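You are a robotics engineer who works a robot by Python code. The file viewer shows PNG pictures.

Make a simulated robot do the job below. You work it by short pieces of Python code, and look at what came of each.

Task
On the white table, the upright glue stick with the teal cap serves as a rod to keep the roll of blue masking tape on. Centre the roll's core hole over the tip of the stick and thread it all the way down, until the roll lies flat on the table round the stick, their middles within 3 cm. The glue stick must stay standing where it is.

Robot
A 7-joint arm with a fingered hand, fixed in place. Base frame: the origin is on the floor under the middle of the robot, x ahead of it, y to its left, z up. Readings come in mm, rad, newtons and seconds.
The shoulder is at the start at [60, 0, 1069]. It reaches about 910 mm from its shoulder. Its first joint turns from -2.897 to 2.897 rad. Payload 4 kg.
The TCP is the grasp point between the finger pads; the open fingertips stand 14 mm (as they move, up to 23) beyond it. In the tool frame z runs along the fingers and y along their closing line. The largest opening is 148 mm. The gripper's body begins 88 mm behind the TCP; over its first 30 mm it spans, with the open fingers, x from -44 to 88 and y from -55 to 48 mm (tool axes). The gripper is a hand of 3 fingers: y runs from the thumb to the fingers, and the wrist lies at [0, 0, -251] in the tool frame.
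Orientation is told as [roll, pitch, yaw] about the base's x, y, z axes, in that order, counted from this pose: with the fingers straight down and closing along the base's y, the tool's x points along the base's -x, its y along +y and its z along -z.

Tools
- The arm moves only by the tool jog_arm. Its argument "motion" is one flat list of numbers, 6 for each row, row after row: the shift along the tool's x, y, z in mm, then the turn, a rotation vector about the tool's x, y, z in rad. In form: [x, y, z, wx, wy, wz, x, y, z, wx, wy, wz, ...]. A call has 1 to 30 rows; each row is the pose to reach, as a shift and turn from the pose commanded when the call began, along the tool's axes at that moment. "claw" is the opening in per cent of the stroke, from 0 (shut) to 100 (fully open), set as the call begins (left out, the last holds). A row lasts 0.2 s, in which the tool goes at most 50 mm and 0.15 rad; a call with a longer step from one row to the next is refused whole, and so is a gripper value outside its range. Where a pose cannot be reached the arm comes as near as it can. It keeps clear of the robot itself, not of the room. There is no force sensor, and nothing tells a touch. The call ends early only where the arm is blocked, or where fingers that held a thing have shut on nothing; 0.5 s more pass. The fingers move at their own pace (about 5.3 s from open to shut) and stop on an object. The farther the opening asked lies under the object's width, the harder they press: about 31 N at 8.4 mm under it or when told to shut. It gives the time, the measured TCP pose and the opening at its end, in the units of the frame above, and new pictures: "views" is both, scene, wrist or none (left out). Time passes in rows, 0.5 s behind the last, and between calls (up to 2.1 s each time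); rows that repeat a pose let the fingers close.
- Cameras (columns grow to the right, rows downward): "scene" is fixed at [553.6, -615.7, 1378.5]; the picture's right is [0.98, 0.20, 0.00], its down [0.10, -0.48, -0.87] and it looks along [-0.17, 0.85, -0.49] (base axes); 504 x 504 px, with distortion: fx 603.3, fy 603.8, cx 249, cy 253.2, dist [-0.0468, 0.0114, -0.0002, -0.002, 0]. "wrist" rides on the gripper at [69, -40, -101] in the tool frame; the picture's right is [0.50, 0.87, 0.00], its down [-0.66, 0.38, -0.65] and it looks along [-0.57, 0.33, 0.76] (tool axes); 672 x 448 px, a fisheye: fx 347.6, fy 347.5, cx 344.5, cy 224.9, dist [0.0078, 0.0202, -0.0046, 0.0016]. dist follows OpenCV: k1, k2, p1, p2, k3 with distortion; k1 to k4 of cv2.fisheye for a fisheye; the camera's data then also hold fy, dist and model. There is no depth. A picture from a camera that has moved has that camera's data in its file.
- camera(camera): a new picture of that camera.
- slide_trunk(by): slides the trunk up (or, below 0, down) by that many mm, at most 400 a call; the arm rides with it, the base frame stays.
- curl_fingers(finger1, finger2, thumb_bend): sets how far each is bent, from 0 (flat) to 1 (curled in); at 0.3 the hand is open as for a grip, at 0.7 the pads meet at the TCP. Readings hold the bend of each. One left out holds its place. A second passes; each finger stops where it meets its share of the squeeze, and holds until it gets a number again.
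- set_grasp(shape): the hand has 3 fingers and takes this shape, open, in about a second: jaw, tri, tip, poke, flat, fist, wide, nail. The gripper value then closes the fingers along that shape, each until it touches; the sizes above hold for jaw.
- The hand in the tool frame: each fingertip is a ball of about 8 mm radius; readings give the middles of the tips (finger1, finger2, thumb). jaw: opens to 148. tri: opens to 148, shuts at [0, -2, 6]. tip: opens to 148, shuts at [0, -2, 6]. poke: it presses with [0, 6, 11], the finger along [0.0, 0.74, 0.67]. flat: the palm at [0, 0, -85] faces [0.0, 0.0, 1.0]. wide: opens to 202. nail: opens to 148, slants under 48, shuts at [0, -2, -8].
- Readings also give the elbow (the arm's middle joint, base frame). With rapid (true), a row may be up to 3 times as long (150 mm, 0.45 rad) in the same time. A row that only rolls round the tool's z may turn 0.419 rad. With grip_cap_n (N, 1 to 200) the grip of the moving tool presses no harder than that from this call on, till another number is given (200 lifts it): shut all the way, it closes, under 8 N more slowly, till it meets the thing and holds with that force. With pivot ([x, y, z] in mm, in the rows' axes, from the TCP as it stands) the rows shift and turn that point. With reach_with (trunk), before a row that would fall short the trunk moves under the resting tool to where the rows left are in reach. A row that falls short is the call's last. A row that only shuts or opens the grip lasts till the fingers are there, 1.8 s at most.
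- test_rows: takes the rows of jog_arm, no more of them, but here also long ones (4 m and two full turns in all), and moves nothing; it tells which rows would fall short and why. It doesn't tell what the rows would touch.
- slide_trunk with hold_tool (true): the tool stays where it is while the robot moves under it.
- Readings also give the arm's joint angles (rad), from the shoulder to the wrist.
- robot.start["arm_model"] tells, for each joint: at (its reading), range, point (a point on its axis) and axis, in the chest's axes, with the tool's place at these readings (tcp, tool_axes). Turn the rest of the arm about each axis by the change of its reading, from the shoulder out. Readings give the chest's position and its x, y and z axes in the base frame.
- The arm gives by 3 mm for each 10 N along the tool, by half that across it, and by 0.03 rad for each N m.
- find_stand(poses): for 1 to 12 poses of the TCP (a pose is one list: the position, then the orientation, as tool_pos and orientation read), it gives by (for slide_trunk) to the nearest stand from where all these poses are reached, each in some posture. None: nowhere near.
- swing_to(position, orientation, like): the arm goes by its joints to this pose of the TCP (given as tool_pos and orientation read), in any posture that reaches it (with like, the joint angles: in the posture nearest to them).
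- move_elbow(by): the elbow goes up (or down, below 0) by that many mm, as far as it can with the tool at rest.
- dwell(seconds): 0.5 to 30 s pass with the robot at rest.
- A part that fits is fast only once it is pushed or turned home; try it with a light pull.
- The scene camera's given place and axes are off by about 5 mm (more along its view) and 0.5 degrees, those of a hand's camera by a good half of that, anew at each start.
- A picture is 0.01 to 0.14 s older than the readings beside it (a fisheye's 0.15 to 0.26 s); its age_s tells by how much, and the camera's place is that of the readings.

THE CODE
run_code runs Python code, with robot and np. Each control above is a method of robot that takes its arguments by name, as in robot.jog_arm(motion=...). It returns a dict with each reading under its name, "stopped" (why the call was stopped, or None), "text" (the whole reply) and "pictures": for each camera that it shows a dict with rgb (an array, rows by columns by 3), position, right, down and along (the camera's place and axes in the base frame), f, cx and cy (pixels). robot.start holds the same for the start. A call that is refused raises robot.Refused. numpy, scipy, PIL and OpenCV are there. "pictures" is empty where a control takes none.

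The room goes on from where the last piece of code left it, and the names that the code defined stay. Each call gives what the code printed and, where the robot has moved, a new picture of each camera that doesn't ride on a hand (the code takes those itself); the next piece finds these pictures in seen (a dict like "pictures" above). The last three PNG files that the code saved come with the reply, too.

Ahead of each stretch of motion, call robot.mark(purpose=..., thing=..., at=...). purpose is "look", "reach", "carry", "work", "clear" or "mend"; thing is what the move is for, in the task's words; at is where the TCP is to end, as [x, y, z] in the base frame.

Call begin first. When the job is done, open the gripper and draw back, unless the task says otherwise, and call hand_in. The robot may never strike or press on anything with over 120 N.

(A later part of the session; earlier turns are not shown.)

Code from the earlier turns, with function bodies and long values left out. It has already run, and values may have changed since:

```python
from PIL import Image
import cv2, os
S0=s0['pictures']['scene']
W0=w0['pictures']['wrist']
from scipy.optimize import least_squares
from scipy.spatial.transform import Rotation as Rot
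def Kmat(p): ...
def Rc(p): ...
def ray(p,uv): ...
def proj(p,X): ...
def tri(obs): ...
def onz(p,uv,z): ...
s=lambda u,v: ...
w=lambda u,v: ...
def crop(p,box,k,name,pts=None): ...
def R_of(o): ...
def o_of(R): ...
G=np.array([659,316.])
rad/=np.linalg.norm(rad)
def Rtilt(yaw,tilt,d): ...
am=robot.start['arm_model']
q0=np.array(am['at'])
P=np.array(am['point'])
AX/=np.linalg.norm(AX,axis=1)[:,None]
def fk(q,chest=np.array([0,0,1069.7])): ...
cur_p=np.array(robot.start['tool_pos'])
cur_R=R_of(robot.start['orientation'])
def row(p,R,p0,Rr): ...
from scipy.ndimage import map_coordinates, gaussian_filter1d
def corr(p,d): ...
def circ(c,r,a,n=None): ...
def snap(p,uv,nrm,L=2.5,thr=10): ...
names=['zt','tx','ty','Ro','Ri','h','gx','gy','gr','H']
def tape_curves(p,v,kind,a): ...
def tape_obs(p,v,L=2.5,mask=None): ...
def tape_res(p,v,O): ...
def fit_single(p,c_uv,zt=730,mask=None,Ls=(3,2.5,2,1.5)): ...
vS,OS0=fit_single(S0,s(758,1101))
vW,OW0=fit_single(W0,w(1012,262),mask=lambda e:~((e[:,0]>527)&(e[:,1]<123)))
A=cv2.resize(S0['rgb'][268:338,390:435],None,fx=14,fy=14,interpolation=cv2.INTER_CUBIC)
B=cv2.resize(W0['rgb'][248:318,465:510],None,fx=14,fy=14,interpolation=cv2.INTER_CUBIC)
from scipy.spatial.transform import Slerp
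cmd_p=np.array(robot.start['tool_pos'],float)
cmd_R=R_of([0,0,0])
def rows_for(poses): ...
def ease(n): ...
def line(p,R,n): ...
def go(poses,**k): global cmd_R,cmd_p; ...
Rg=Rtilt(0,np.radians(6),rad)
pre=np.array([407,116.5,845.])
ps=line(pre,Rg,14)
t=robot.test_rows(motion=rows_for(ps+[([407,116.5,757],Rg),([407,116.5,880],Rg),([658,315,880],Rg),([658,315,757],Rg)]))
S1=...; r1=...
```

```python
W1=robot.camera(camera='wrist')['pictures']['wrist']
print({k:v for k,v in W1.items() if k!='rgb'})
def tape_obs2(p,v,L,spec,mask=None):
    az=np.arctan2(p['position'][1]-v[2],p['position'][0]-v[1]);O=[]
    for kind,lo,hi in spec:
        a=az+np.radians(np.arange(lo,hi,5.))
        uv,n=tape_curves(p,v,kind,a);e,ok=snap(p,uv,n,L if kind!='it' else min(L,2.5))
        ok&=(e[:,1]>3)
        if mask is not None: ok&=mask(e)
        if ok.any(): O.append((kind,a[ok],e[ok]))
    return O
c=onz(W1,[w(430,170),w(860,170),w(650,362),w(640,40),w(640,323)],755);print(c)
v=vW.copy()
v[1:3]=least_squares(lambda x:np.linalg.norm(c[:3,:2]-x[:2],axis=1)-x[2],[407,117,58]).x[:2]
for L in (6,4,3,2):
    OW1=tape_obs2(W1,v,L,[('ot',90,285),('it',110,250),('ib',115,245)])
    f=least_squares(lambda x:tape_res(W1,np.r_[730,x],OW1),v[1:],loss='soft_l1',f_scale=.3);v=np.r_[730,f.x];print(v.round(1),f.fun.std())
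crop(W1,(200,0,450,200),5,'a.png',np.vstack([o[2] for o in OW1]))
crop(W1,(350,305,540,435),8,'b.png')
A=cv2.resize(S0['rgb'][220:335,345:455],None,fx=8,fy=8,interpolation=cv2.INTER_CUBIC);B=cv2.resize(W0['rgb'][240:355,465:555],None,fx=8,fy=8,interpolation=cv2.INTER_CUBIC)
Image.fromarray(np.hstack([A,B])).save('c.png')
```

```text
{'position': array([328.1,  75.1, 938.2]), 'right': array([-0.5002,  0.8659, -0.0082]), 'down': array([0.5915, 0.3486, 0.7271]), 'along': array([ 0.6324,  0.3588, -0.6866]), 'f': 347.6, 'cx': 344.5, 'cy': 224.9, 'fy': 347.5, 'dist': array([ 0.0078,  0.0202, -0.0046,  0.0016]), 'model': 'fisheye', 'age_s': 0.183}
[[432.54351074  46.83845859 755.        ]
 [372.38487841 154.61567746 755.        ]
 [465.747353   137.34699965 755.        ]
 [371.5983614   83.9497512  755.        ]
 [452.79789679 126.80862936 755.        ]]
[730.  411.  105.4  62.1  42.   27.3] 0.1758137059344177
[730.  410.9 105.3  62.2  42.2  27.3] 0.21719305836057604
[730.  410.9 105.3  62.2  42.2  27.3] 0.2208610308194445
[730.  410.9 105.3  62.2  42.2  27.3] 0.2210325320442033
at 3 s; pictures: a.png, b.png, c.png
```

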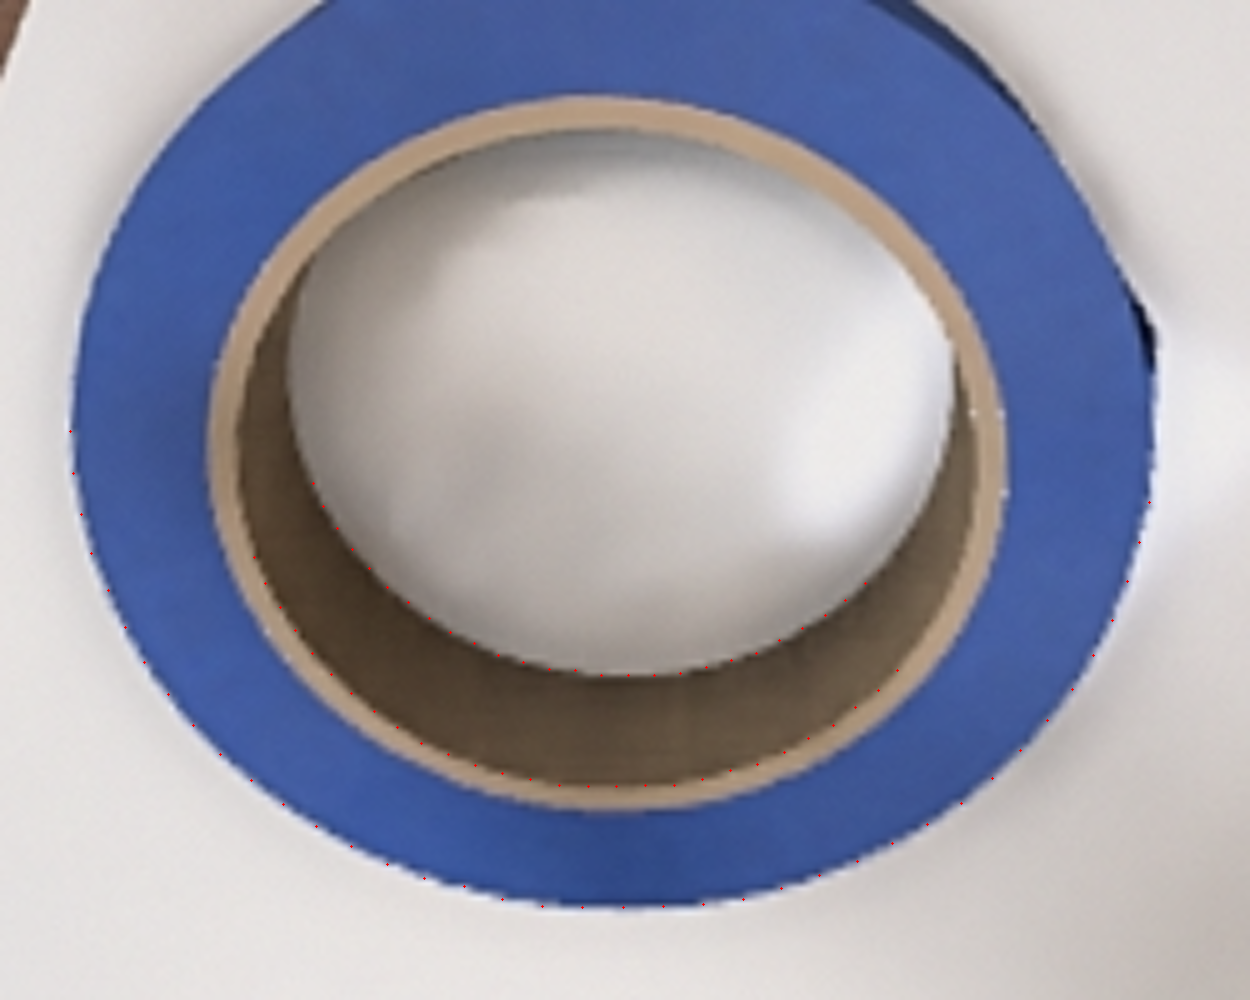

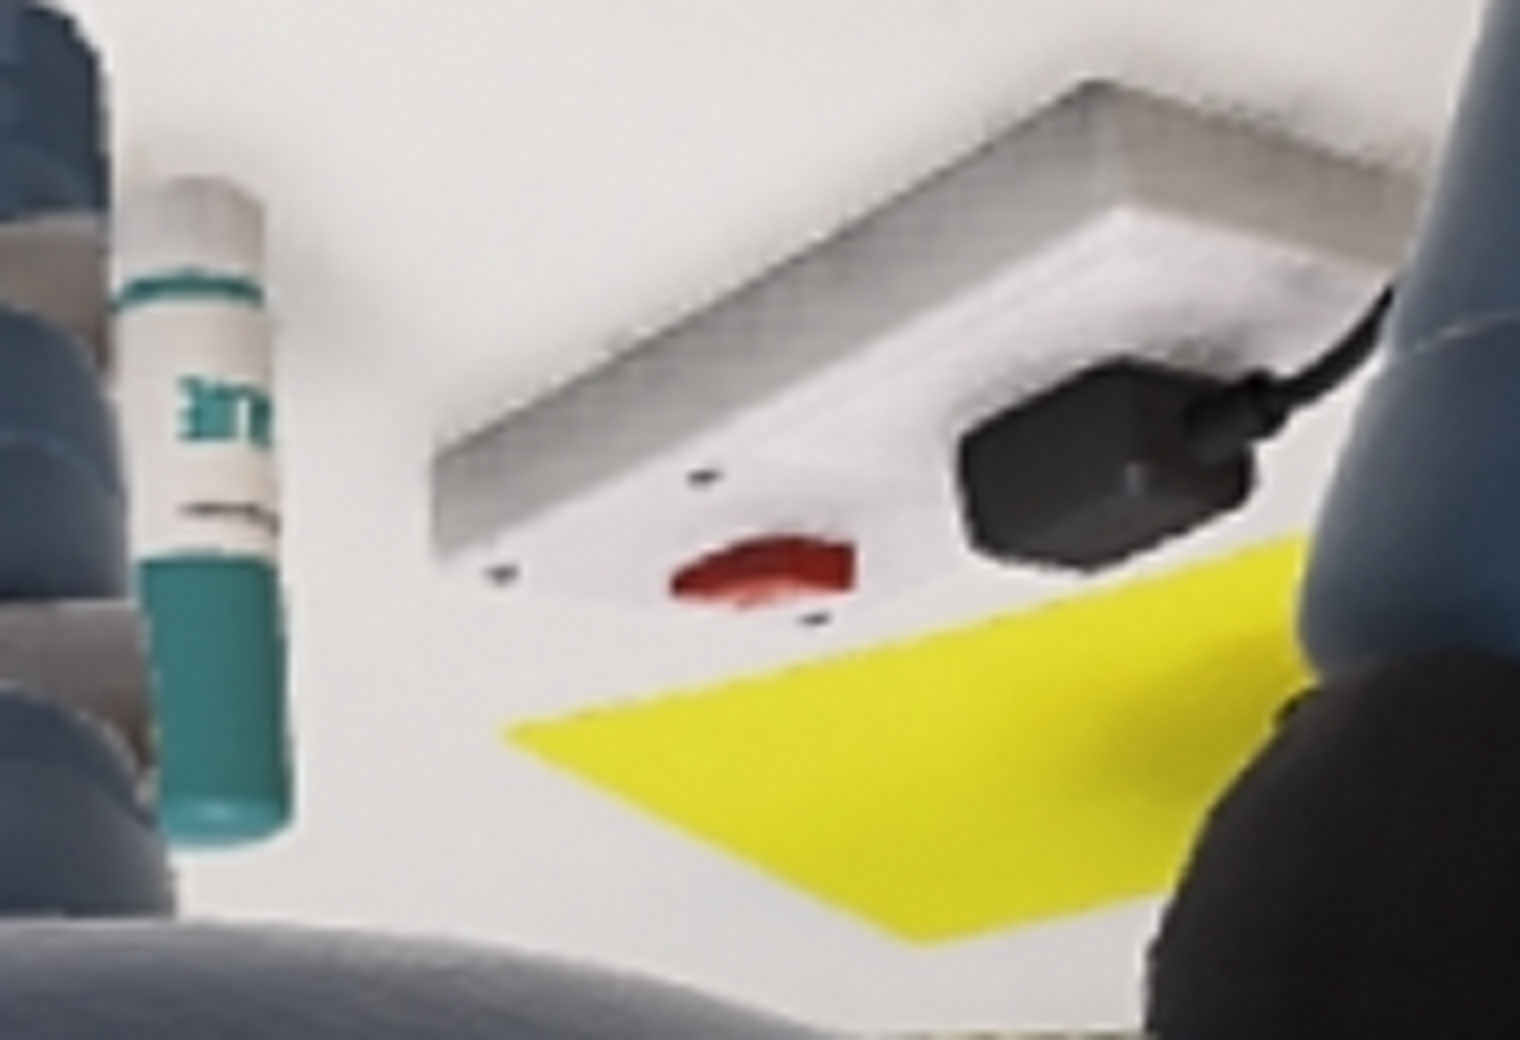

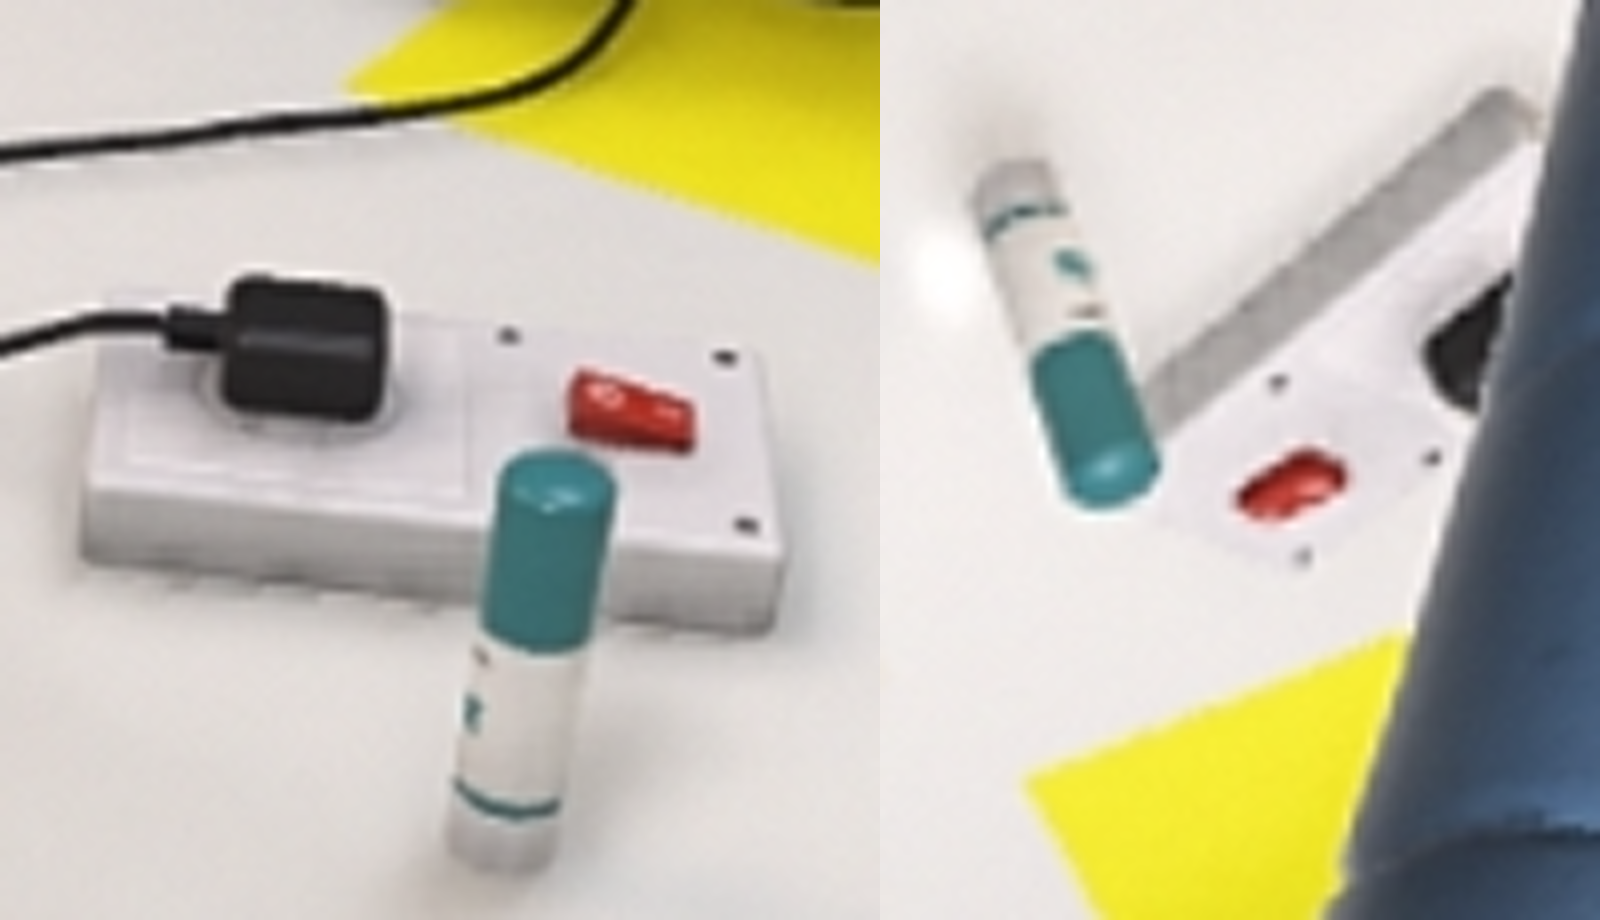

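```python
cs=lambda u,v:np.array([345+(u+.5)/8-.5,220+(v+.5)/8-.5])
c0=lambda u,v:np.array([465+(u-880+.5)/8-.5,240+(v+.5)/8-.5])
c1=lambda u,v:np.array([350+(u+.5)/8-.5,305+(v+.5)/8-.5])
# free points: name -> {view:uv}
PT={'sNL':{'W0':c0(1278,382),'W1':c1(703,476)},'sNR':{'S':cs(746,524),'W1':c1(501,574)},
    'sFL':{'S':cs(508,335),'W0':c0(1432,458),'W1':c1(815,619)},'sFR':{'S':cs(725,357),'W0':c0(1302,557)},
    'yel':{'W0':c0(1023,779),'W1':c1(498,735)},'corner':{'S':np.array([180+52.5/5-.5,260+733.5/5-.5]),'W0':np.array([440+274.5/5-.5,40+74.5/5-.5])},
    'paper':{'W0':w(802,631),'W1':w(553,750)}}
zk={'sNL':1,'sNR':1,'sFL':1,'sFR':1,'yel':0,'corner':0,'paper':0}
gtop={'S':cs(559,477),'W0':c0(1114,476),'W1':c1(226,826)}
gcap={'S':cs(538,653),'W0':c0(1068,333),'W1':c1(206,552)}   # nearest point of cap's lower rim
gbase={'S':cs(497,873),'W0':c0(1008,162),'W1':c1(193,176)}
views={'S':S0,'W0':W0,'W1':W1};TO={'S':OS0,'W0':OW0,'W1':OW1}
tips=np.array(robot.start['fingertips'])
def tipsW(r): return np.array(r['tool_pos'])+np.array(r['fingertips'])@R_of(r['orientation']).T
def unpack(x):
    v=x[:10];hs,hc=x[10:12];dS=x[12:18];dW=x[18:24];n0=x[24:30];n1=x[30:36];xy=x[36:].reshape(-1,2)
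    return v,hs,hc,dS,dW,n0,n1,xy
def res(x):
    v,hs,hc,dS,dW,n0,n1,xy=unpack(x)
    C={'S':corr(S0,dS),'W0':corr(W0,dW+n0),'W1':corr(W1,dW+n1)};r=[]
    for k in C:
        r.append(tape_res(C[k],v,TO[k])/0.8)
        d=C[k]['position'][:2]-v[6:8];d/=np.linalg.norm(d)
        r.append((proj(C[k],[*v[6:8],v[0]+v[9]])[0]-gtop[k])/.6)
        r.append((proj(C[k],[*(v[6:8]+d*v[8]),v[0]+hc])[0]-gcap[k])/.6)
        r.append((proj(C[k],[*(v[6:8]+d*v[8]),v[0]])[0]-gbase[k])/.8)
    for (n,o),q in zip(PT.items(),xy):
        for k,uv in o.items(): r.append((proj(C[k],[*q,v[0]+hs*zk[n]])[0]-uv)/(.3 if zk[n] else .6))
    r+= [dS/np.r_[4,4,7,[.007]*3],dW/np.r_[2.5,2.5,3.5,[.004]*3],n0/np.r_[[.8]*3,[.003]*3],n1/np.r_[[.8]*3,[.003]*3],[(v[8]-12.8)/.5]]
    return np.concatenate(r)
xy0=[onz(views[list(o)[0]],o[list(o)[0]],745+25*zk[n])[0,:2] for n,o in PT.items()]
x0=np.r_[745,405,103,56,38,24,650,300,13,98,25,60,np.zeros(24),np.ravel(xy0)]
f=least_squares(res,x0,x_scale='jac');sd=np.sqrt(np.diag(np.linalg.inv(f.jac.T@f.jac)))
v,hs,hc,dS,dW,n0,n1,xy=unpack(f.x)
for n,a,b in zip(names,v,sd):print(n,round(a,1),'+-',round(b,1))
print(hs,hc,dS.round(4),dW.round(4),n0.round(4),n1.round(4),2*f.cost,len(f.fun));print(xy.round(1))
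Sc=corr(S0,dS)
def ballpts(p,X,r=8):
    out=[]
    for c in X:
        d=c-p['position'];d/=np.linalg.norm(d);a=np.cross(d,[0,0,1.]);a/=np.linalg.norm(a);b=np.cross(d,a)
        t=np.linspace(0,6.28,40);out.append(proj(p,c+r*(np.outer(np.cos(t),a)+np.outer(np.sin(t),b))))
    return np.vstack(out)
crop(S0,(120,200,320,340),7,'a.png',ballpts(Sc,tipsW(robot.start)))
crop(S1,(195,280,325,380),10,'b.png',ballpts(Sc,tipsW(r1)))
crop(W1,(0,0,672,448),2,'c.png',ballpts(corr(W1,dW),tipsW(r1)))
```

```text
zt 744.6 +- 3.1
tx 411.8 +- 2.7
ty 101.7 +- 2.7
Ro 56.4 +- 0.2
Ri 38.0 +- 0.2
h 24.7 +- 0.2
gx 655.0 +- 3.2
gy 307.8 +- 3.4
gr 13.4 +- 0.5
H 95.1 +- 0.9
33.94622779455712 58.21248862859279 [-5.8041e+00 -4.7354e+00  2.2269e+00 -4.7000e-03  3.0000e-03 -1.7100e-02] [-1.7871e+00 -8.1490e-01  5.6283e+00 -5.9000e-03 -7.0000e-04 -1.6900e-02] [ 0.7754 -0.5619 -0.8828 -0.0032 -0.0045  0.0057] [-9.5800e-01  4.7830e-01  1.1767e+00 -1.0000e-04  4.1000e-03 -1.5200e-02] 2365.661894879842 421
[[644.  399.1]
 [703.9 405.8]
 [661.5 461.2]
 [707.2 476.2]
 [874.3 556. ]
 [334.7  20.2]
 [896.1 271.4]]
at 3 s; pictures: a.png, b.png, c.png
```

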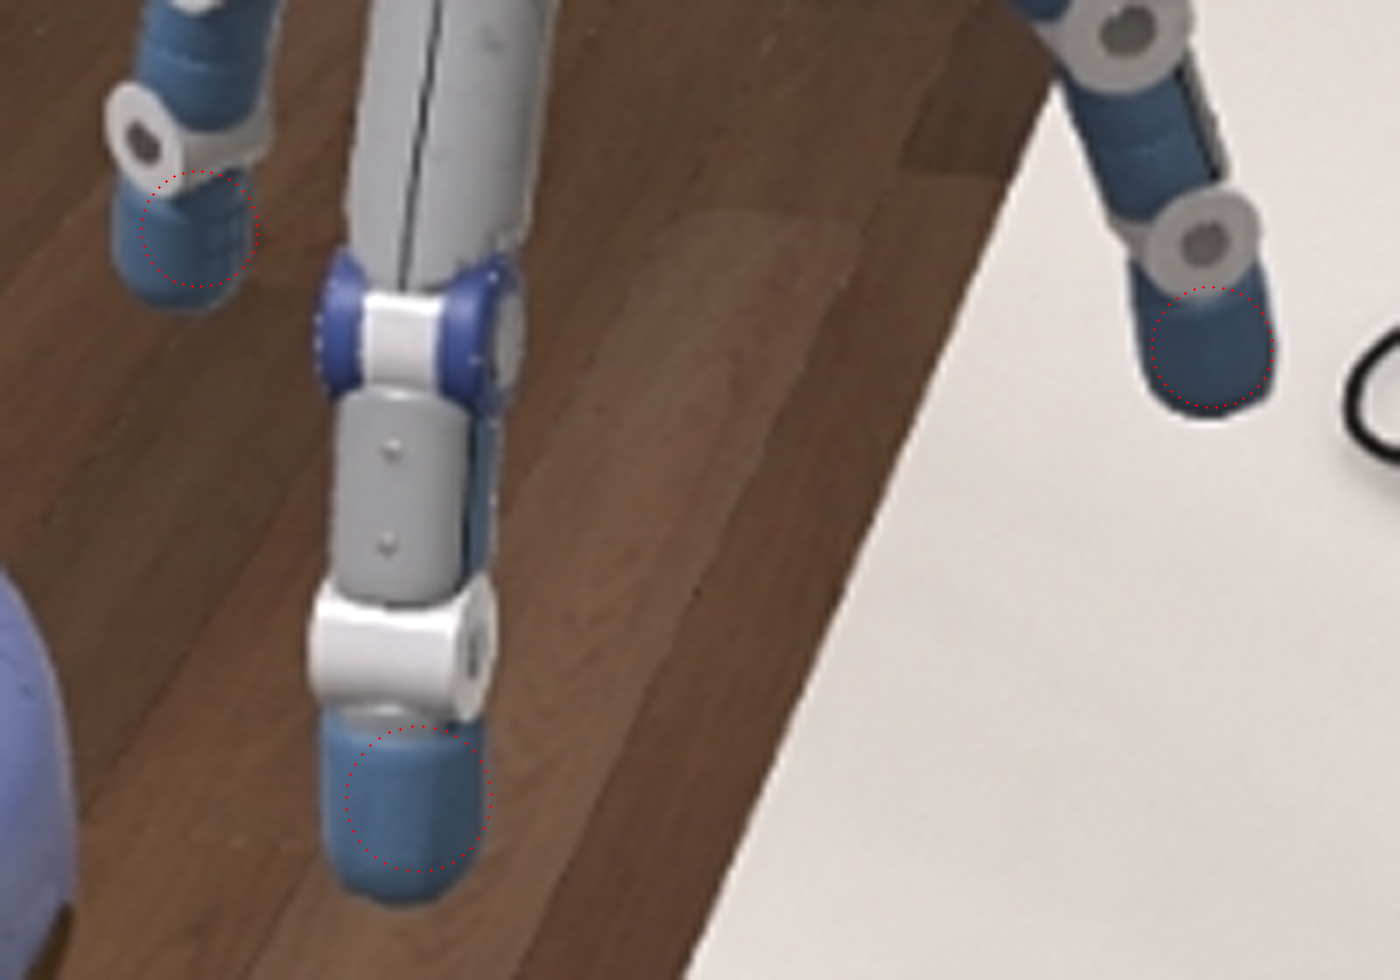

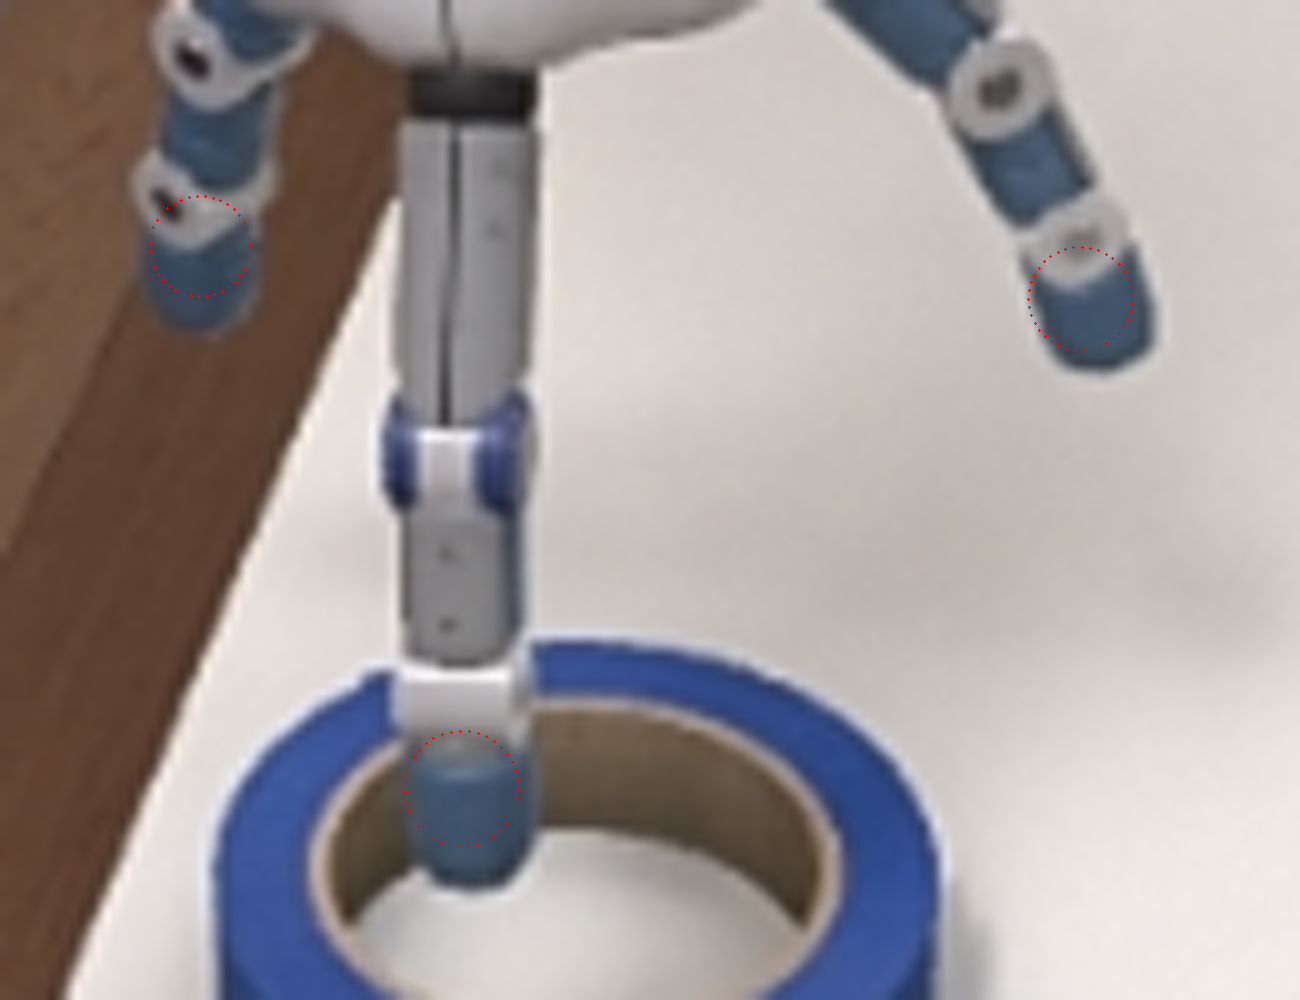

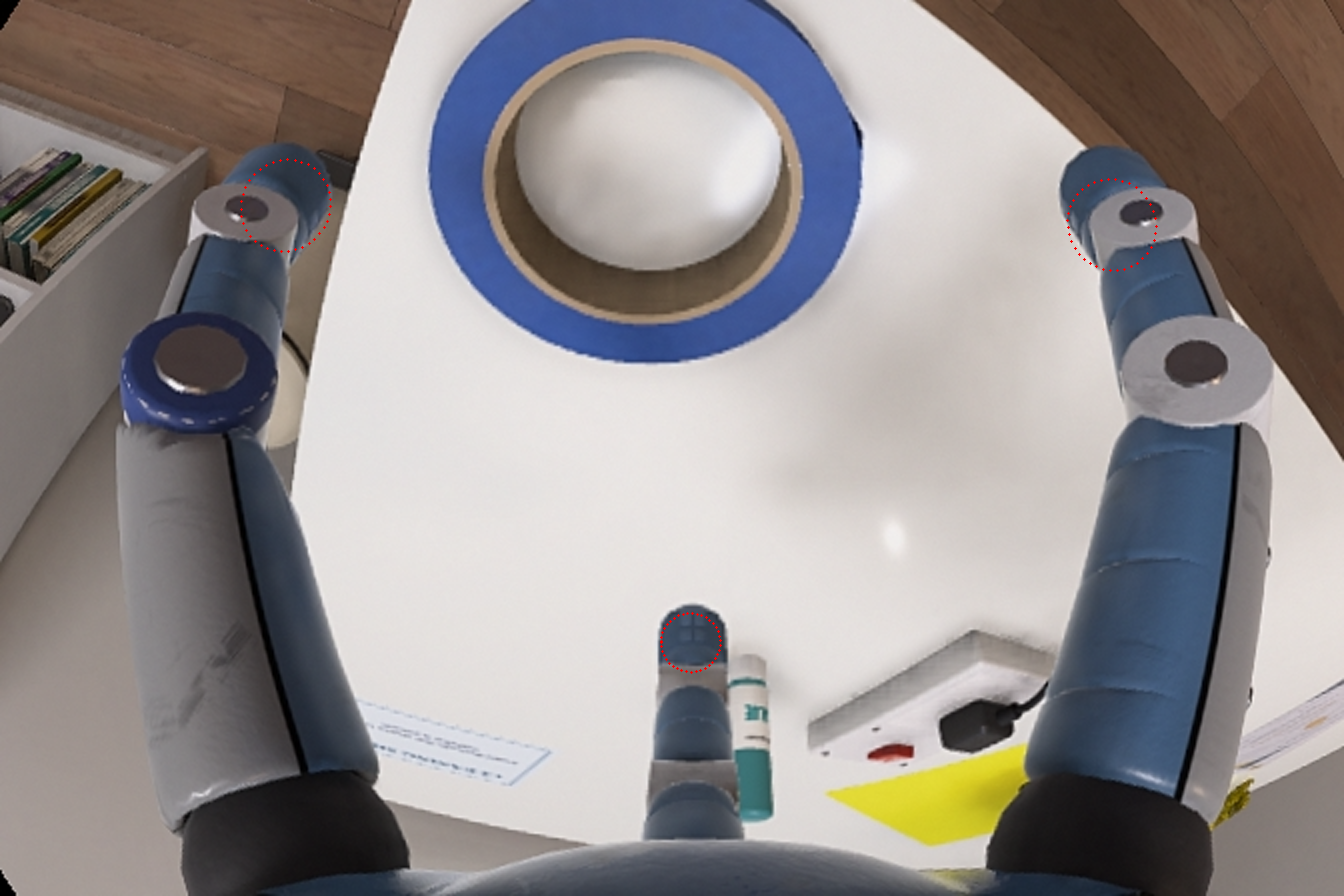

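```python
PT['sFR']['W1']=PT['sFL'].pop('W1')
ca=lambda u,v:np.array([120+(u+.5)/7-.5,200+(v+.5)/7-.5]);cb=lambda u,v:np.array([195+(u+.5)/10-.5,280+(v+.5)/10-.5])
tS0=np.array([ca(180,249),ca(1207,352),ca(403,826)]);tS1=np.array([cb(198,280),cb(1095,317),cb(470,827)]);tW=np.array([w(1111,198),w(692.5,637),w(279,195)])
def res2(x):
    v,hs,hc,dS,dW,n0,n1,xy=unpack(x);Sc=corr(S0,dS)
    return np.r_[res(x),(proj(Sc,tipsW(robot.start))-tS0).ravel()/1.8,(proj(Sc,tipsW(r1))-tS1).ravel()/1.2,(proj(corr(W1,dW),tipsW(r1))-tW).ravel()/2.]
f=least_squares(res2,x0,x_scale='jac');sd=np.sqrt(np.diag(np.linalg.inv(f.jac.T@f.jac)))
v,hs,hc,dS,dW,n0,n1,xy=unpack(f.x)
for n,a,b in zip(names,v,sd):print(n,round(a,1),'+-',round(b,1))
np.set_printoptions(suppress=True)
print(hs,hc,dS.round(4),dW.round(4),n0.round(4),n1.round(4),2*f.cost,len(f.fun));print(xy.round(1));print(f.fun[-18:].round(1))
Sc=corr(S0,dS);V=v.copy()
print('fk',fk(np.array(r1['joint angles']))[0],fk(np.array(robot.start['joint angles']))[0])
```

```text
zt 748.3 +- 1.2
tx 409.1 +- 0.7
ty 104.0 +- 1.0
Ro 56.0 +- 0.2
Ri 38.0 +- 0.2
h 24.6 +- 0.2
gx 651.1 +- 1.4
gy 299.2 +- 2.0
gr 12.8 +- 0.5
H 95.0 +- 0.8
26.5293890968395 58.73027864661072 [-1.7023 -3.2643  6.7118  0.0007 -0.0011 -0.0038] [-1.7028  2.8248  6.9437  0.0019  0.0002 -0.0004] [ 0.3475 -0.3355 -0.3286  0.0002  0.0017 -0.001 ] [-0.0889  0.4188  0.0339  0.0014 -0.0004  0.0006] 41.72646113268615 439
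[[652.4 401.4]
 [706.3 401.8]
 [653.  482.1]
 [706.1 482.3]
 [866.7 536.8]
 [331.7  23.7]
 [879.4 257.5]]
[ 0.   0.1 -0.5  0.2 -0.3 -0.6  0.5 -0.3 -0.5  0.1  0.  -0.7 -0.8  0.6
 -0.  -0.2  0.1 -0.1]
fk [405.38507346 117.9910502  845.51703091] [ 417.87503129 -163.55145188 1115.77364104]
at 3 s; pictures: none, as the robot has not moved
```

```python
G=V[6:8].copy();rad=G-[59,0];rad/=np.linalg.norm(rad)
Rg=Rtilt(0,np.radians(4.5),rad)
gp=np.array([408.3,102.0,776.5])
sl=Slerp([0,1],Rot.from_matrix([cmd_R,Rg]));ps=[]
for u in ease(7):
    uu=min(1,u*1.5);p=cmd_p+(gp-cmd_p)*[uu,uu,u];ps.append((p,sl(uu).as_matrix()))
t=robot.test_rows(motion=rows_for(ps+[([430,120,890],Rg),([650,297,895],Rg),([650,297,776],Rg)]));print(t['text'])
if t['text'].startswith('every row'):
    robot.mark(purpose='reach',thing='roll of blue masking tape',at=gp.tolist())
    r2=go(ps,claw=92,views='both');W2=r2['pictures']['wrist'];S2=r2['pictures']['scene']
    print(tipsW(r2))
    a=np.linspace(0,6.28,72)
    C=corr(W2,dW);crop(W2,(0,0,672,448),2,'a.png',np.vstack([tape_curves(C,V,k,a)[0] for k in('ot','it','ib')]))
    crop(S2,(190,310,320,420),9,'b.png')
```

```text
every row is in reach
fingertips at the last pose, as now bent (base frame): [[579.0, 339.0, 767.0], [720.0, 339.0, 777.0], [649.0, 216.0, 767.0]]
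time: 5.0
tool_pos: [407.5, 103.5, 775.9]
orientation: [0.035, -0.069, 0.0]
finger_gap: 135.3
shape: jaw
bend: [0.33, 0.33, 0.34]
fingertips: [[66.5, 37.3, 5.8], [-66.3, 37.9, 6.0], [-0.2, -76.8, 6.8]]
joint angles: [-0.175, 0.6, 0.117, 2.265, -0.243, 0.208, -1.068]
elbow: [277.7, 44.6, 1326.6]
joints allow a turn about the tool's z of: [5.411, -2.793]
trunk travel left (down, up): [-504.0, 86.0]
chest position: [-1.0, 0.2, 1069.7]
chest axes: [[1.0, 0.0, -0.0001], [0.0, 1.0, -0.0003], [0.0001, 0.0003, 1.0]]
cmd [408.3 102.  776.5] [ 0.035 -0.07  -0.001] stopped None
[[341.4678884  140.98011464 766.83461282]
 [473.96421646 141.58674575 775.81208741]
 [408.35335177  26.98498661 766.4530684 ]]
at 5 s; pictures: scene, a.png, b.png
```

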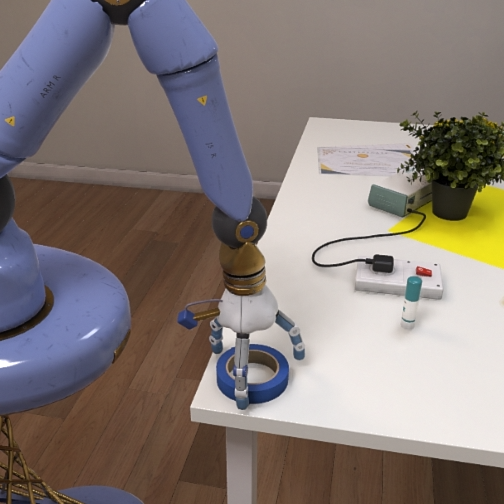

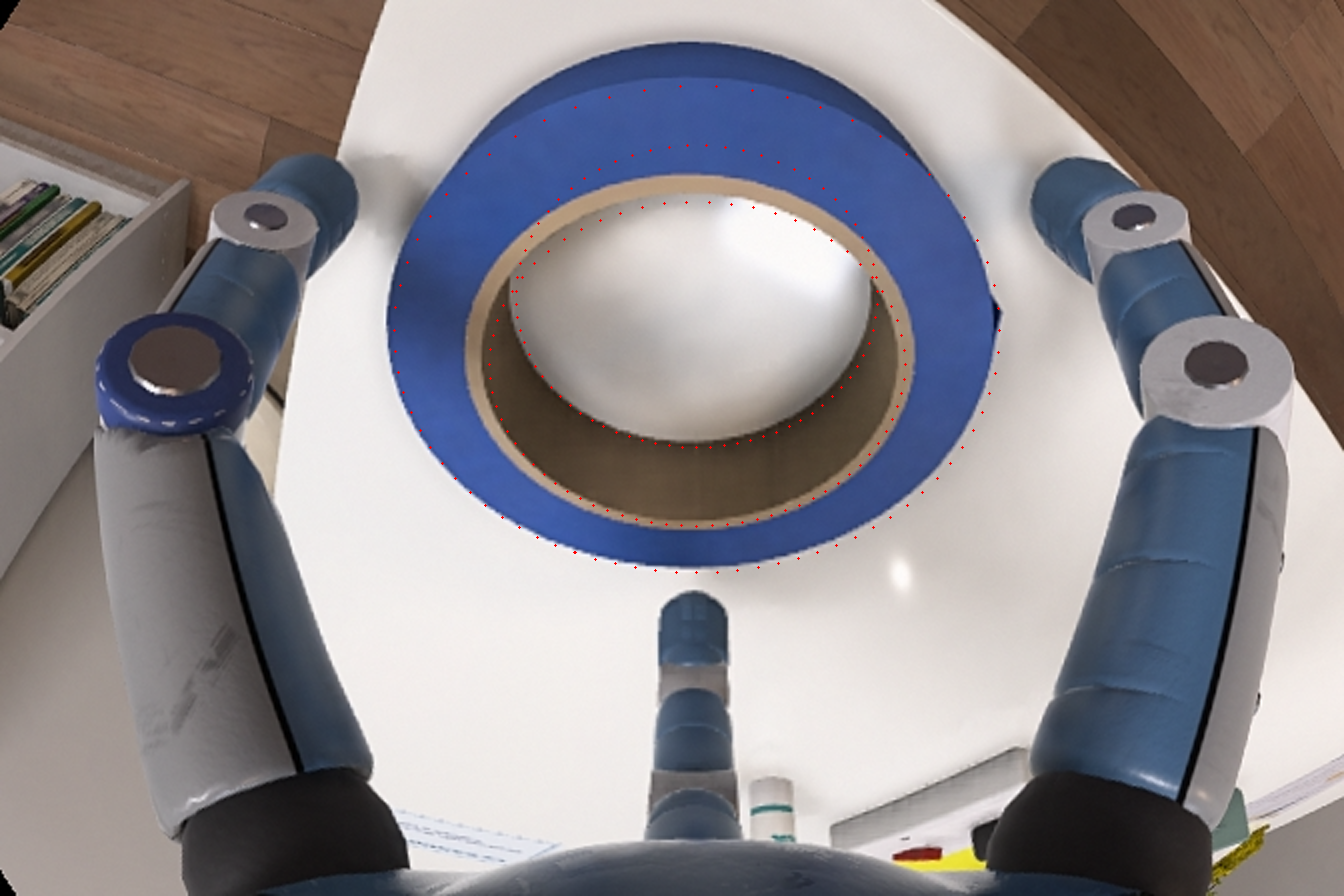

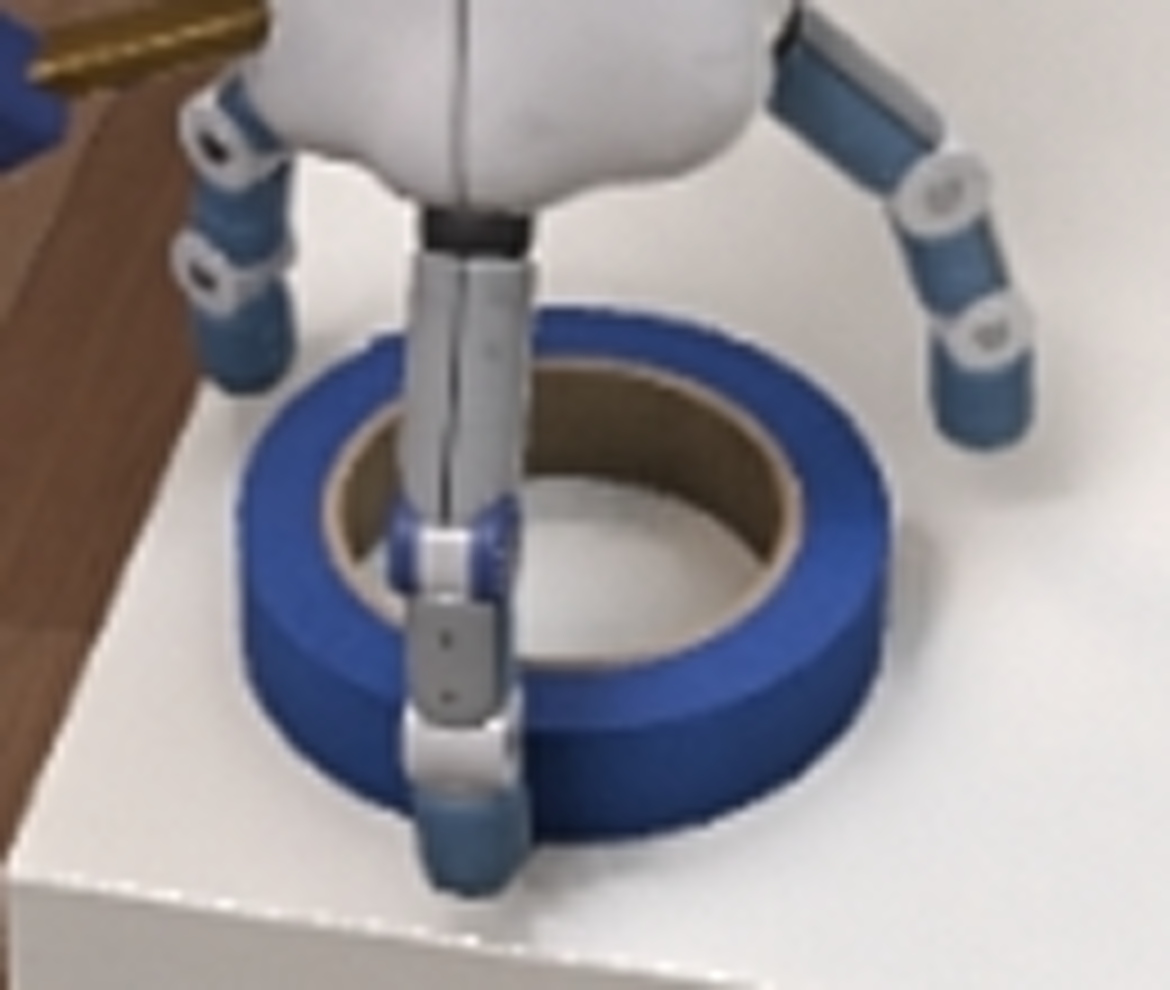

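```python
def fit_pose(C,c0,n0=(0,0),spec=None,Ls=(6,4,3,2),free_n=True,mask=None):
    # c: centre of top face
    x=np.r_[c0,n0];spec=spec or [('ot',-45,45),('ot',75,285),('it',0,360),('ib',120,240),('ob',-35,35)]
    def cur(x,kind,a):
        r,z={'ot':(V[3],0),'ob':(V[3],-V[5]),'it':(V[4],0),'ib':(V[4],-V[5])}[kind]
        R=Rot.from_rotvec([x[3],x[4],0]);F=lambda a:proj(C,R.apply(np.c_[r*np.cos(a),r*np.sin(a),0*a+z])+x[:3])
        uv=F(a);T=F(a+.01)-uv;T/=np.linalg.norm(T,axis=1)[:,None];return uv,np.c_[T[:,1],-T[:,0]]
    for L in Ls:
        az=np.arctan2(C['position'][1]-x[1],C['position'][0]-x[0]);O=[]
        for kind,lo,hi in spec:
            a=az+np.radians(np.arange(lo,hi,4.));uv,n=cur(x,kind,a);e,ok=snap(C,uv,n,L if kind!='it' else min(L,2))
            if kind=='it' and L>3: continue
            if mask is not None: ok&=mask(e)
            if ok.any():O.append((kind,a[ok],e[ok]))
        def rr(x):
            r=[]
            for kind,a,e in O: uv,n=cur(x,kind,a);r.append(((uv-e)*n).sum(1))
            return np.r_[np.concatenate(r),x[3:]*(0 if free_n else 1e5)]
        f=least_squares(rr,x,loss='soft_l1',f_scale=.3,x_scale=[1,1,1,.01,.01]);x=f.x
    print('top centre',x[:3].round(1),'tilt deg',np.degrees(x[3:]).round(2),'res',np.median(abs(f.fun)).round(2))
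    return x,np.vstack([o[2] for o in O])
x2,e=fit_pose(corr(W2,dW),[V[1],V[2],V[0]+V[5]])
x2b,e=fit_pose(corr(W2,dW),[V[1],V[2],V[0]+V[5]],free_n=False)
print(fk(np.array(r2['joint angles']))[0])
```

```text
top centre [408.8 102.1 772.3] tilt deg [0.02 0.17] res 0.16
top centre [408.8 102.1 772.3] tilt deg [0. 0.] res 0.16
[407.9407901  103.91207978 777.32387869]
at 5 s; pictures: none, as the robot has not moved
```

```python
gp=cmd_p+[0.6,-1.0,-7.0]
robot.mark(purpose='reach',thing='roll of blue masking tape',at=gp.tolist())
ps=line(gp,Rg,2)+[(gp,Rg)]*4
r3=go(ps,claw=60,grip_cap_n=14,views='both');W3=r3['pictures']['wrist'];S3=r3['pictures']['scene']
print(tipsW(r3))
x3,e=fit_pose(corr(W3,dW),x2[:3])
crop(W3,(0,0,672,448),2,'a.png',e);crop(S3,(190,310,320,420),9,'b.png')
```

```text
time: 6.3
tool_pos: [407.4, 103.6, 769.3]
orientation: [0.033, -0.069, 0.0]
finger_gap: 103.0
shape: jaw
bend: [0.43, 0.43, 0.42]
fingertips: [[50.7, 28.0, 5.7], [-52.1, 27.5, 5.9], [0.1, -62.5, 6.9]]
joint angles: [-0.182, 0.621, 0.105, 2.262, -0.248, 0.19, -1.065]
elbow: [281.3, 45.9, 1322.1]
joints allow a turn about the tool's z of: [5.411, -2.793]
trunk travel left (down, up): [-504.0, 86.0]
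chest position: [-1.0, 0.0, 1069.7]
chest axes: [[1.0, 0.0, -0.0001], [0.0, 1.0, -0.0001], [0.0001, 0.0001, 1.0]]
cmd [408.9 101.  769.5] [ 0.035 -0.07  -0.001] stopped None
[[357.14972364 131.77282125 761.04276868]
 [459.72002425 131.27969227 767.91446836]
 [407.91787505  41.36168684 760.35605344]]
top centre [411.   99.9 774. ] tilt deg [0.52 0.16] res 0.18
at 6 s; pictures: scene, a.png, b.png
```

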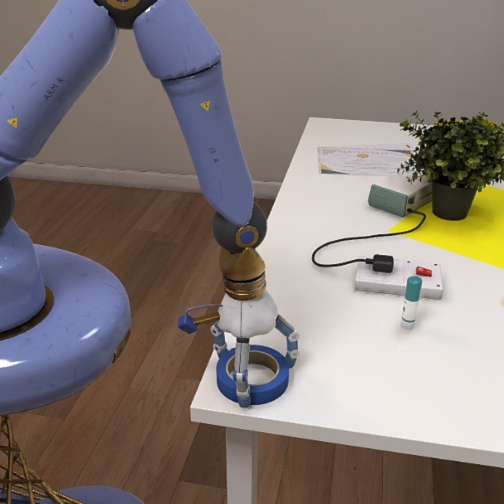

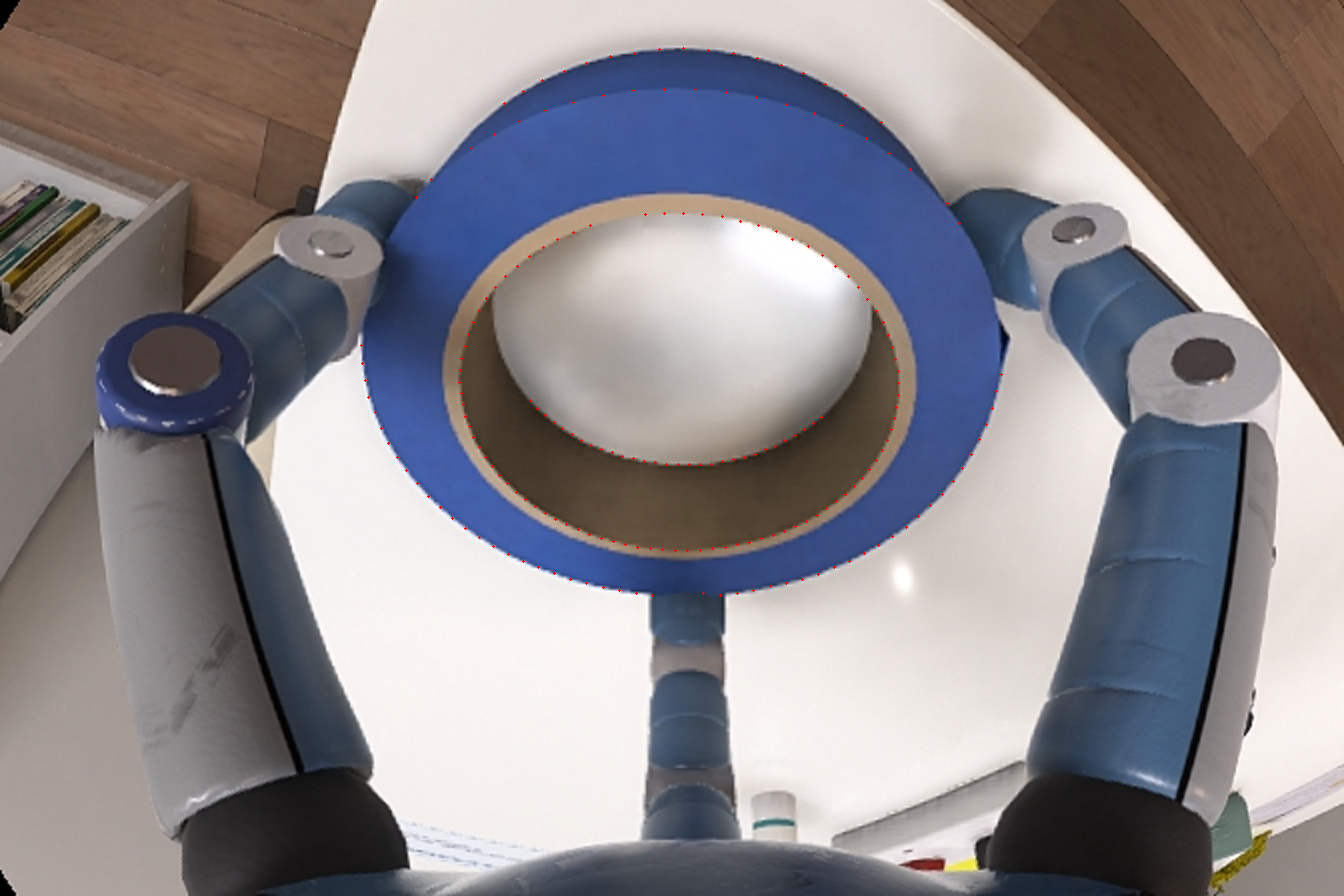

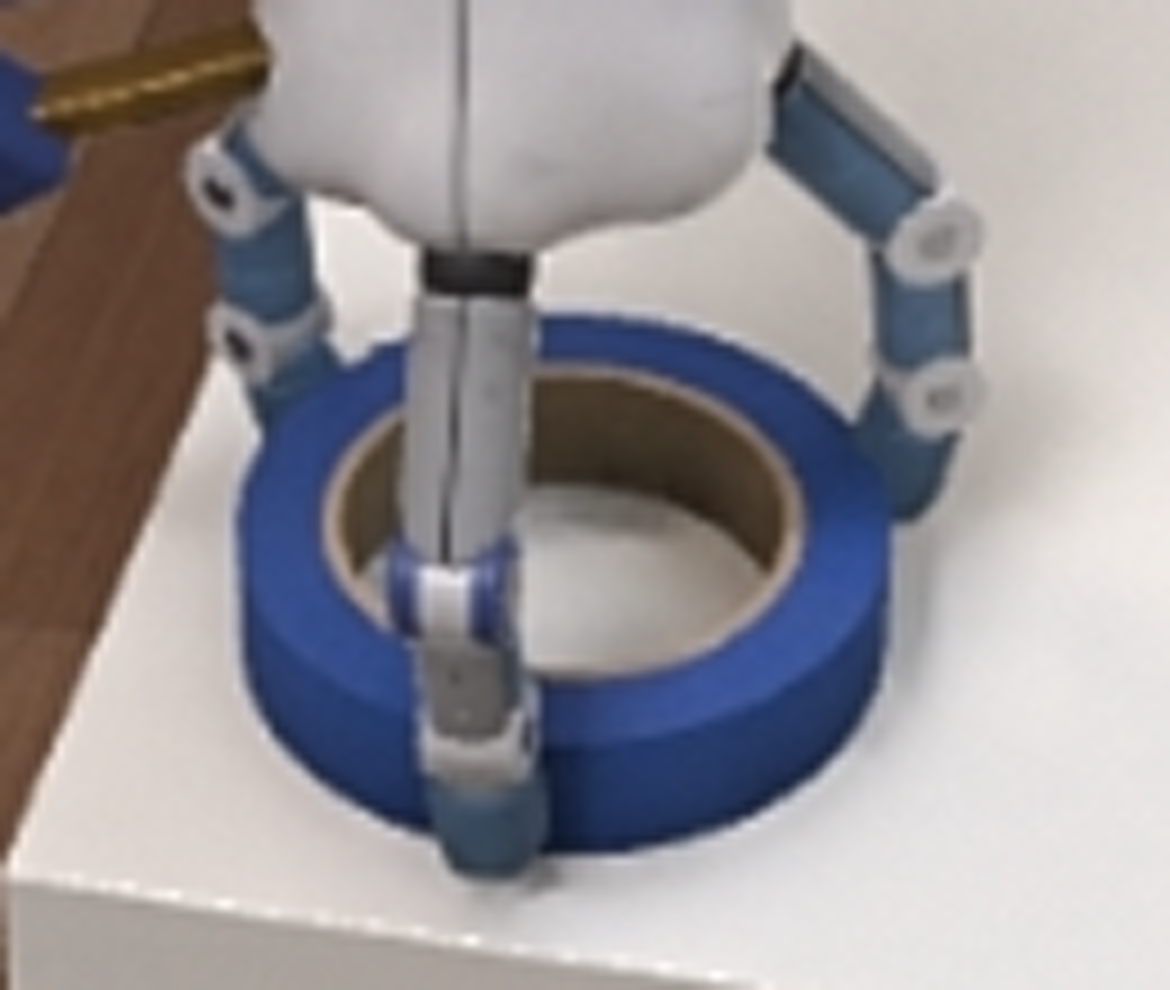

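```python
rr=robot.camera(camera='wrist');W3b=rr['pictures']['wrist'];print({k:v for k,v in rr.items() if k!='pictures'})
x3b,e=fit_pose(corr(W3b,dW),x3[:3])
print(W3b['position'],W3['position'])
crop(W3b,(0,0,672,448),2,'a.png',ballpts(corr(W3b,dW),tipsW(r3)))
S3b=robot.camera(camera='scene')['pictures']['scene'];crop(S3b,(190,310,320,420),9,'b.png',ballpts(Sc,tipsW(r3)))
print(robot.test_rows(motion=[0,0,0,0,0,0])['text'])
```

```text
{'stopped': None, 'text': 'taken', 'taken': ''}
top centre [411.   99.9 774. ] tilt deg [0.52 0.15] res 0.17
[333.4  59.8 865. ] [333.4  59.8 865. ]
every row is in reach
fingertips at the last pose, as now bent (base frame): [[357.0, 130.0, 761.0], [459.0, 130.0, 768.0], [408.0, 39.0, 760.0]]
at 6 s; pictures: scene, a.png, b.png
```

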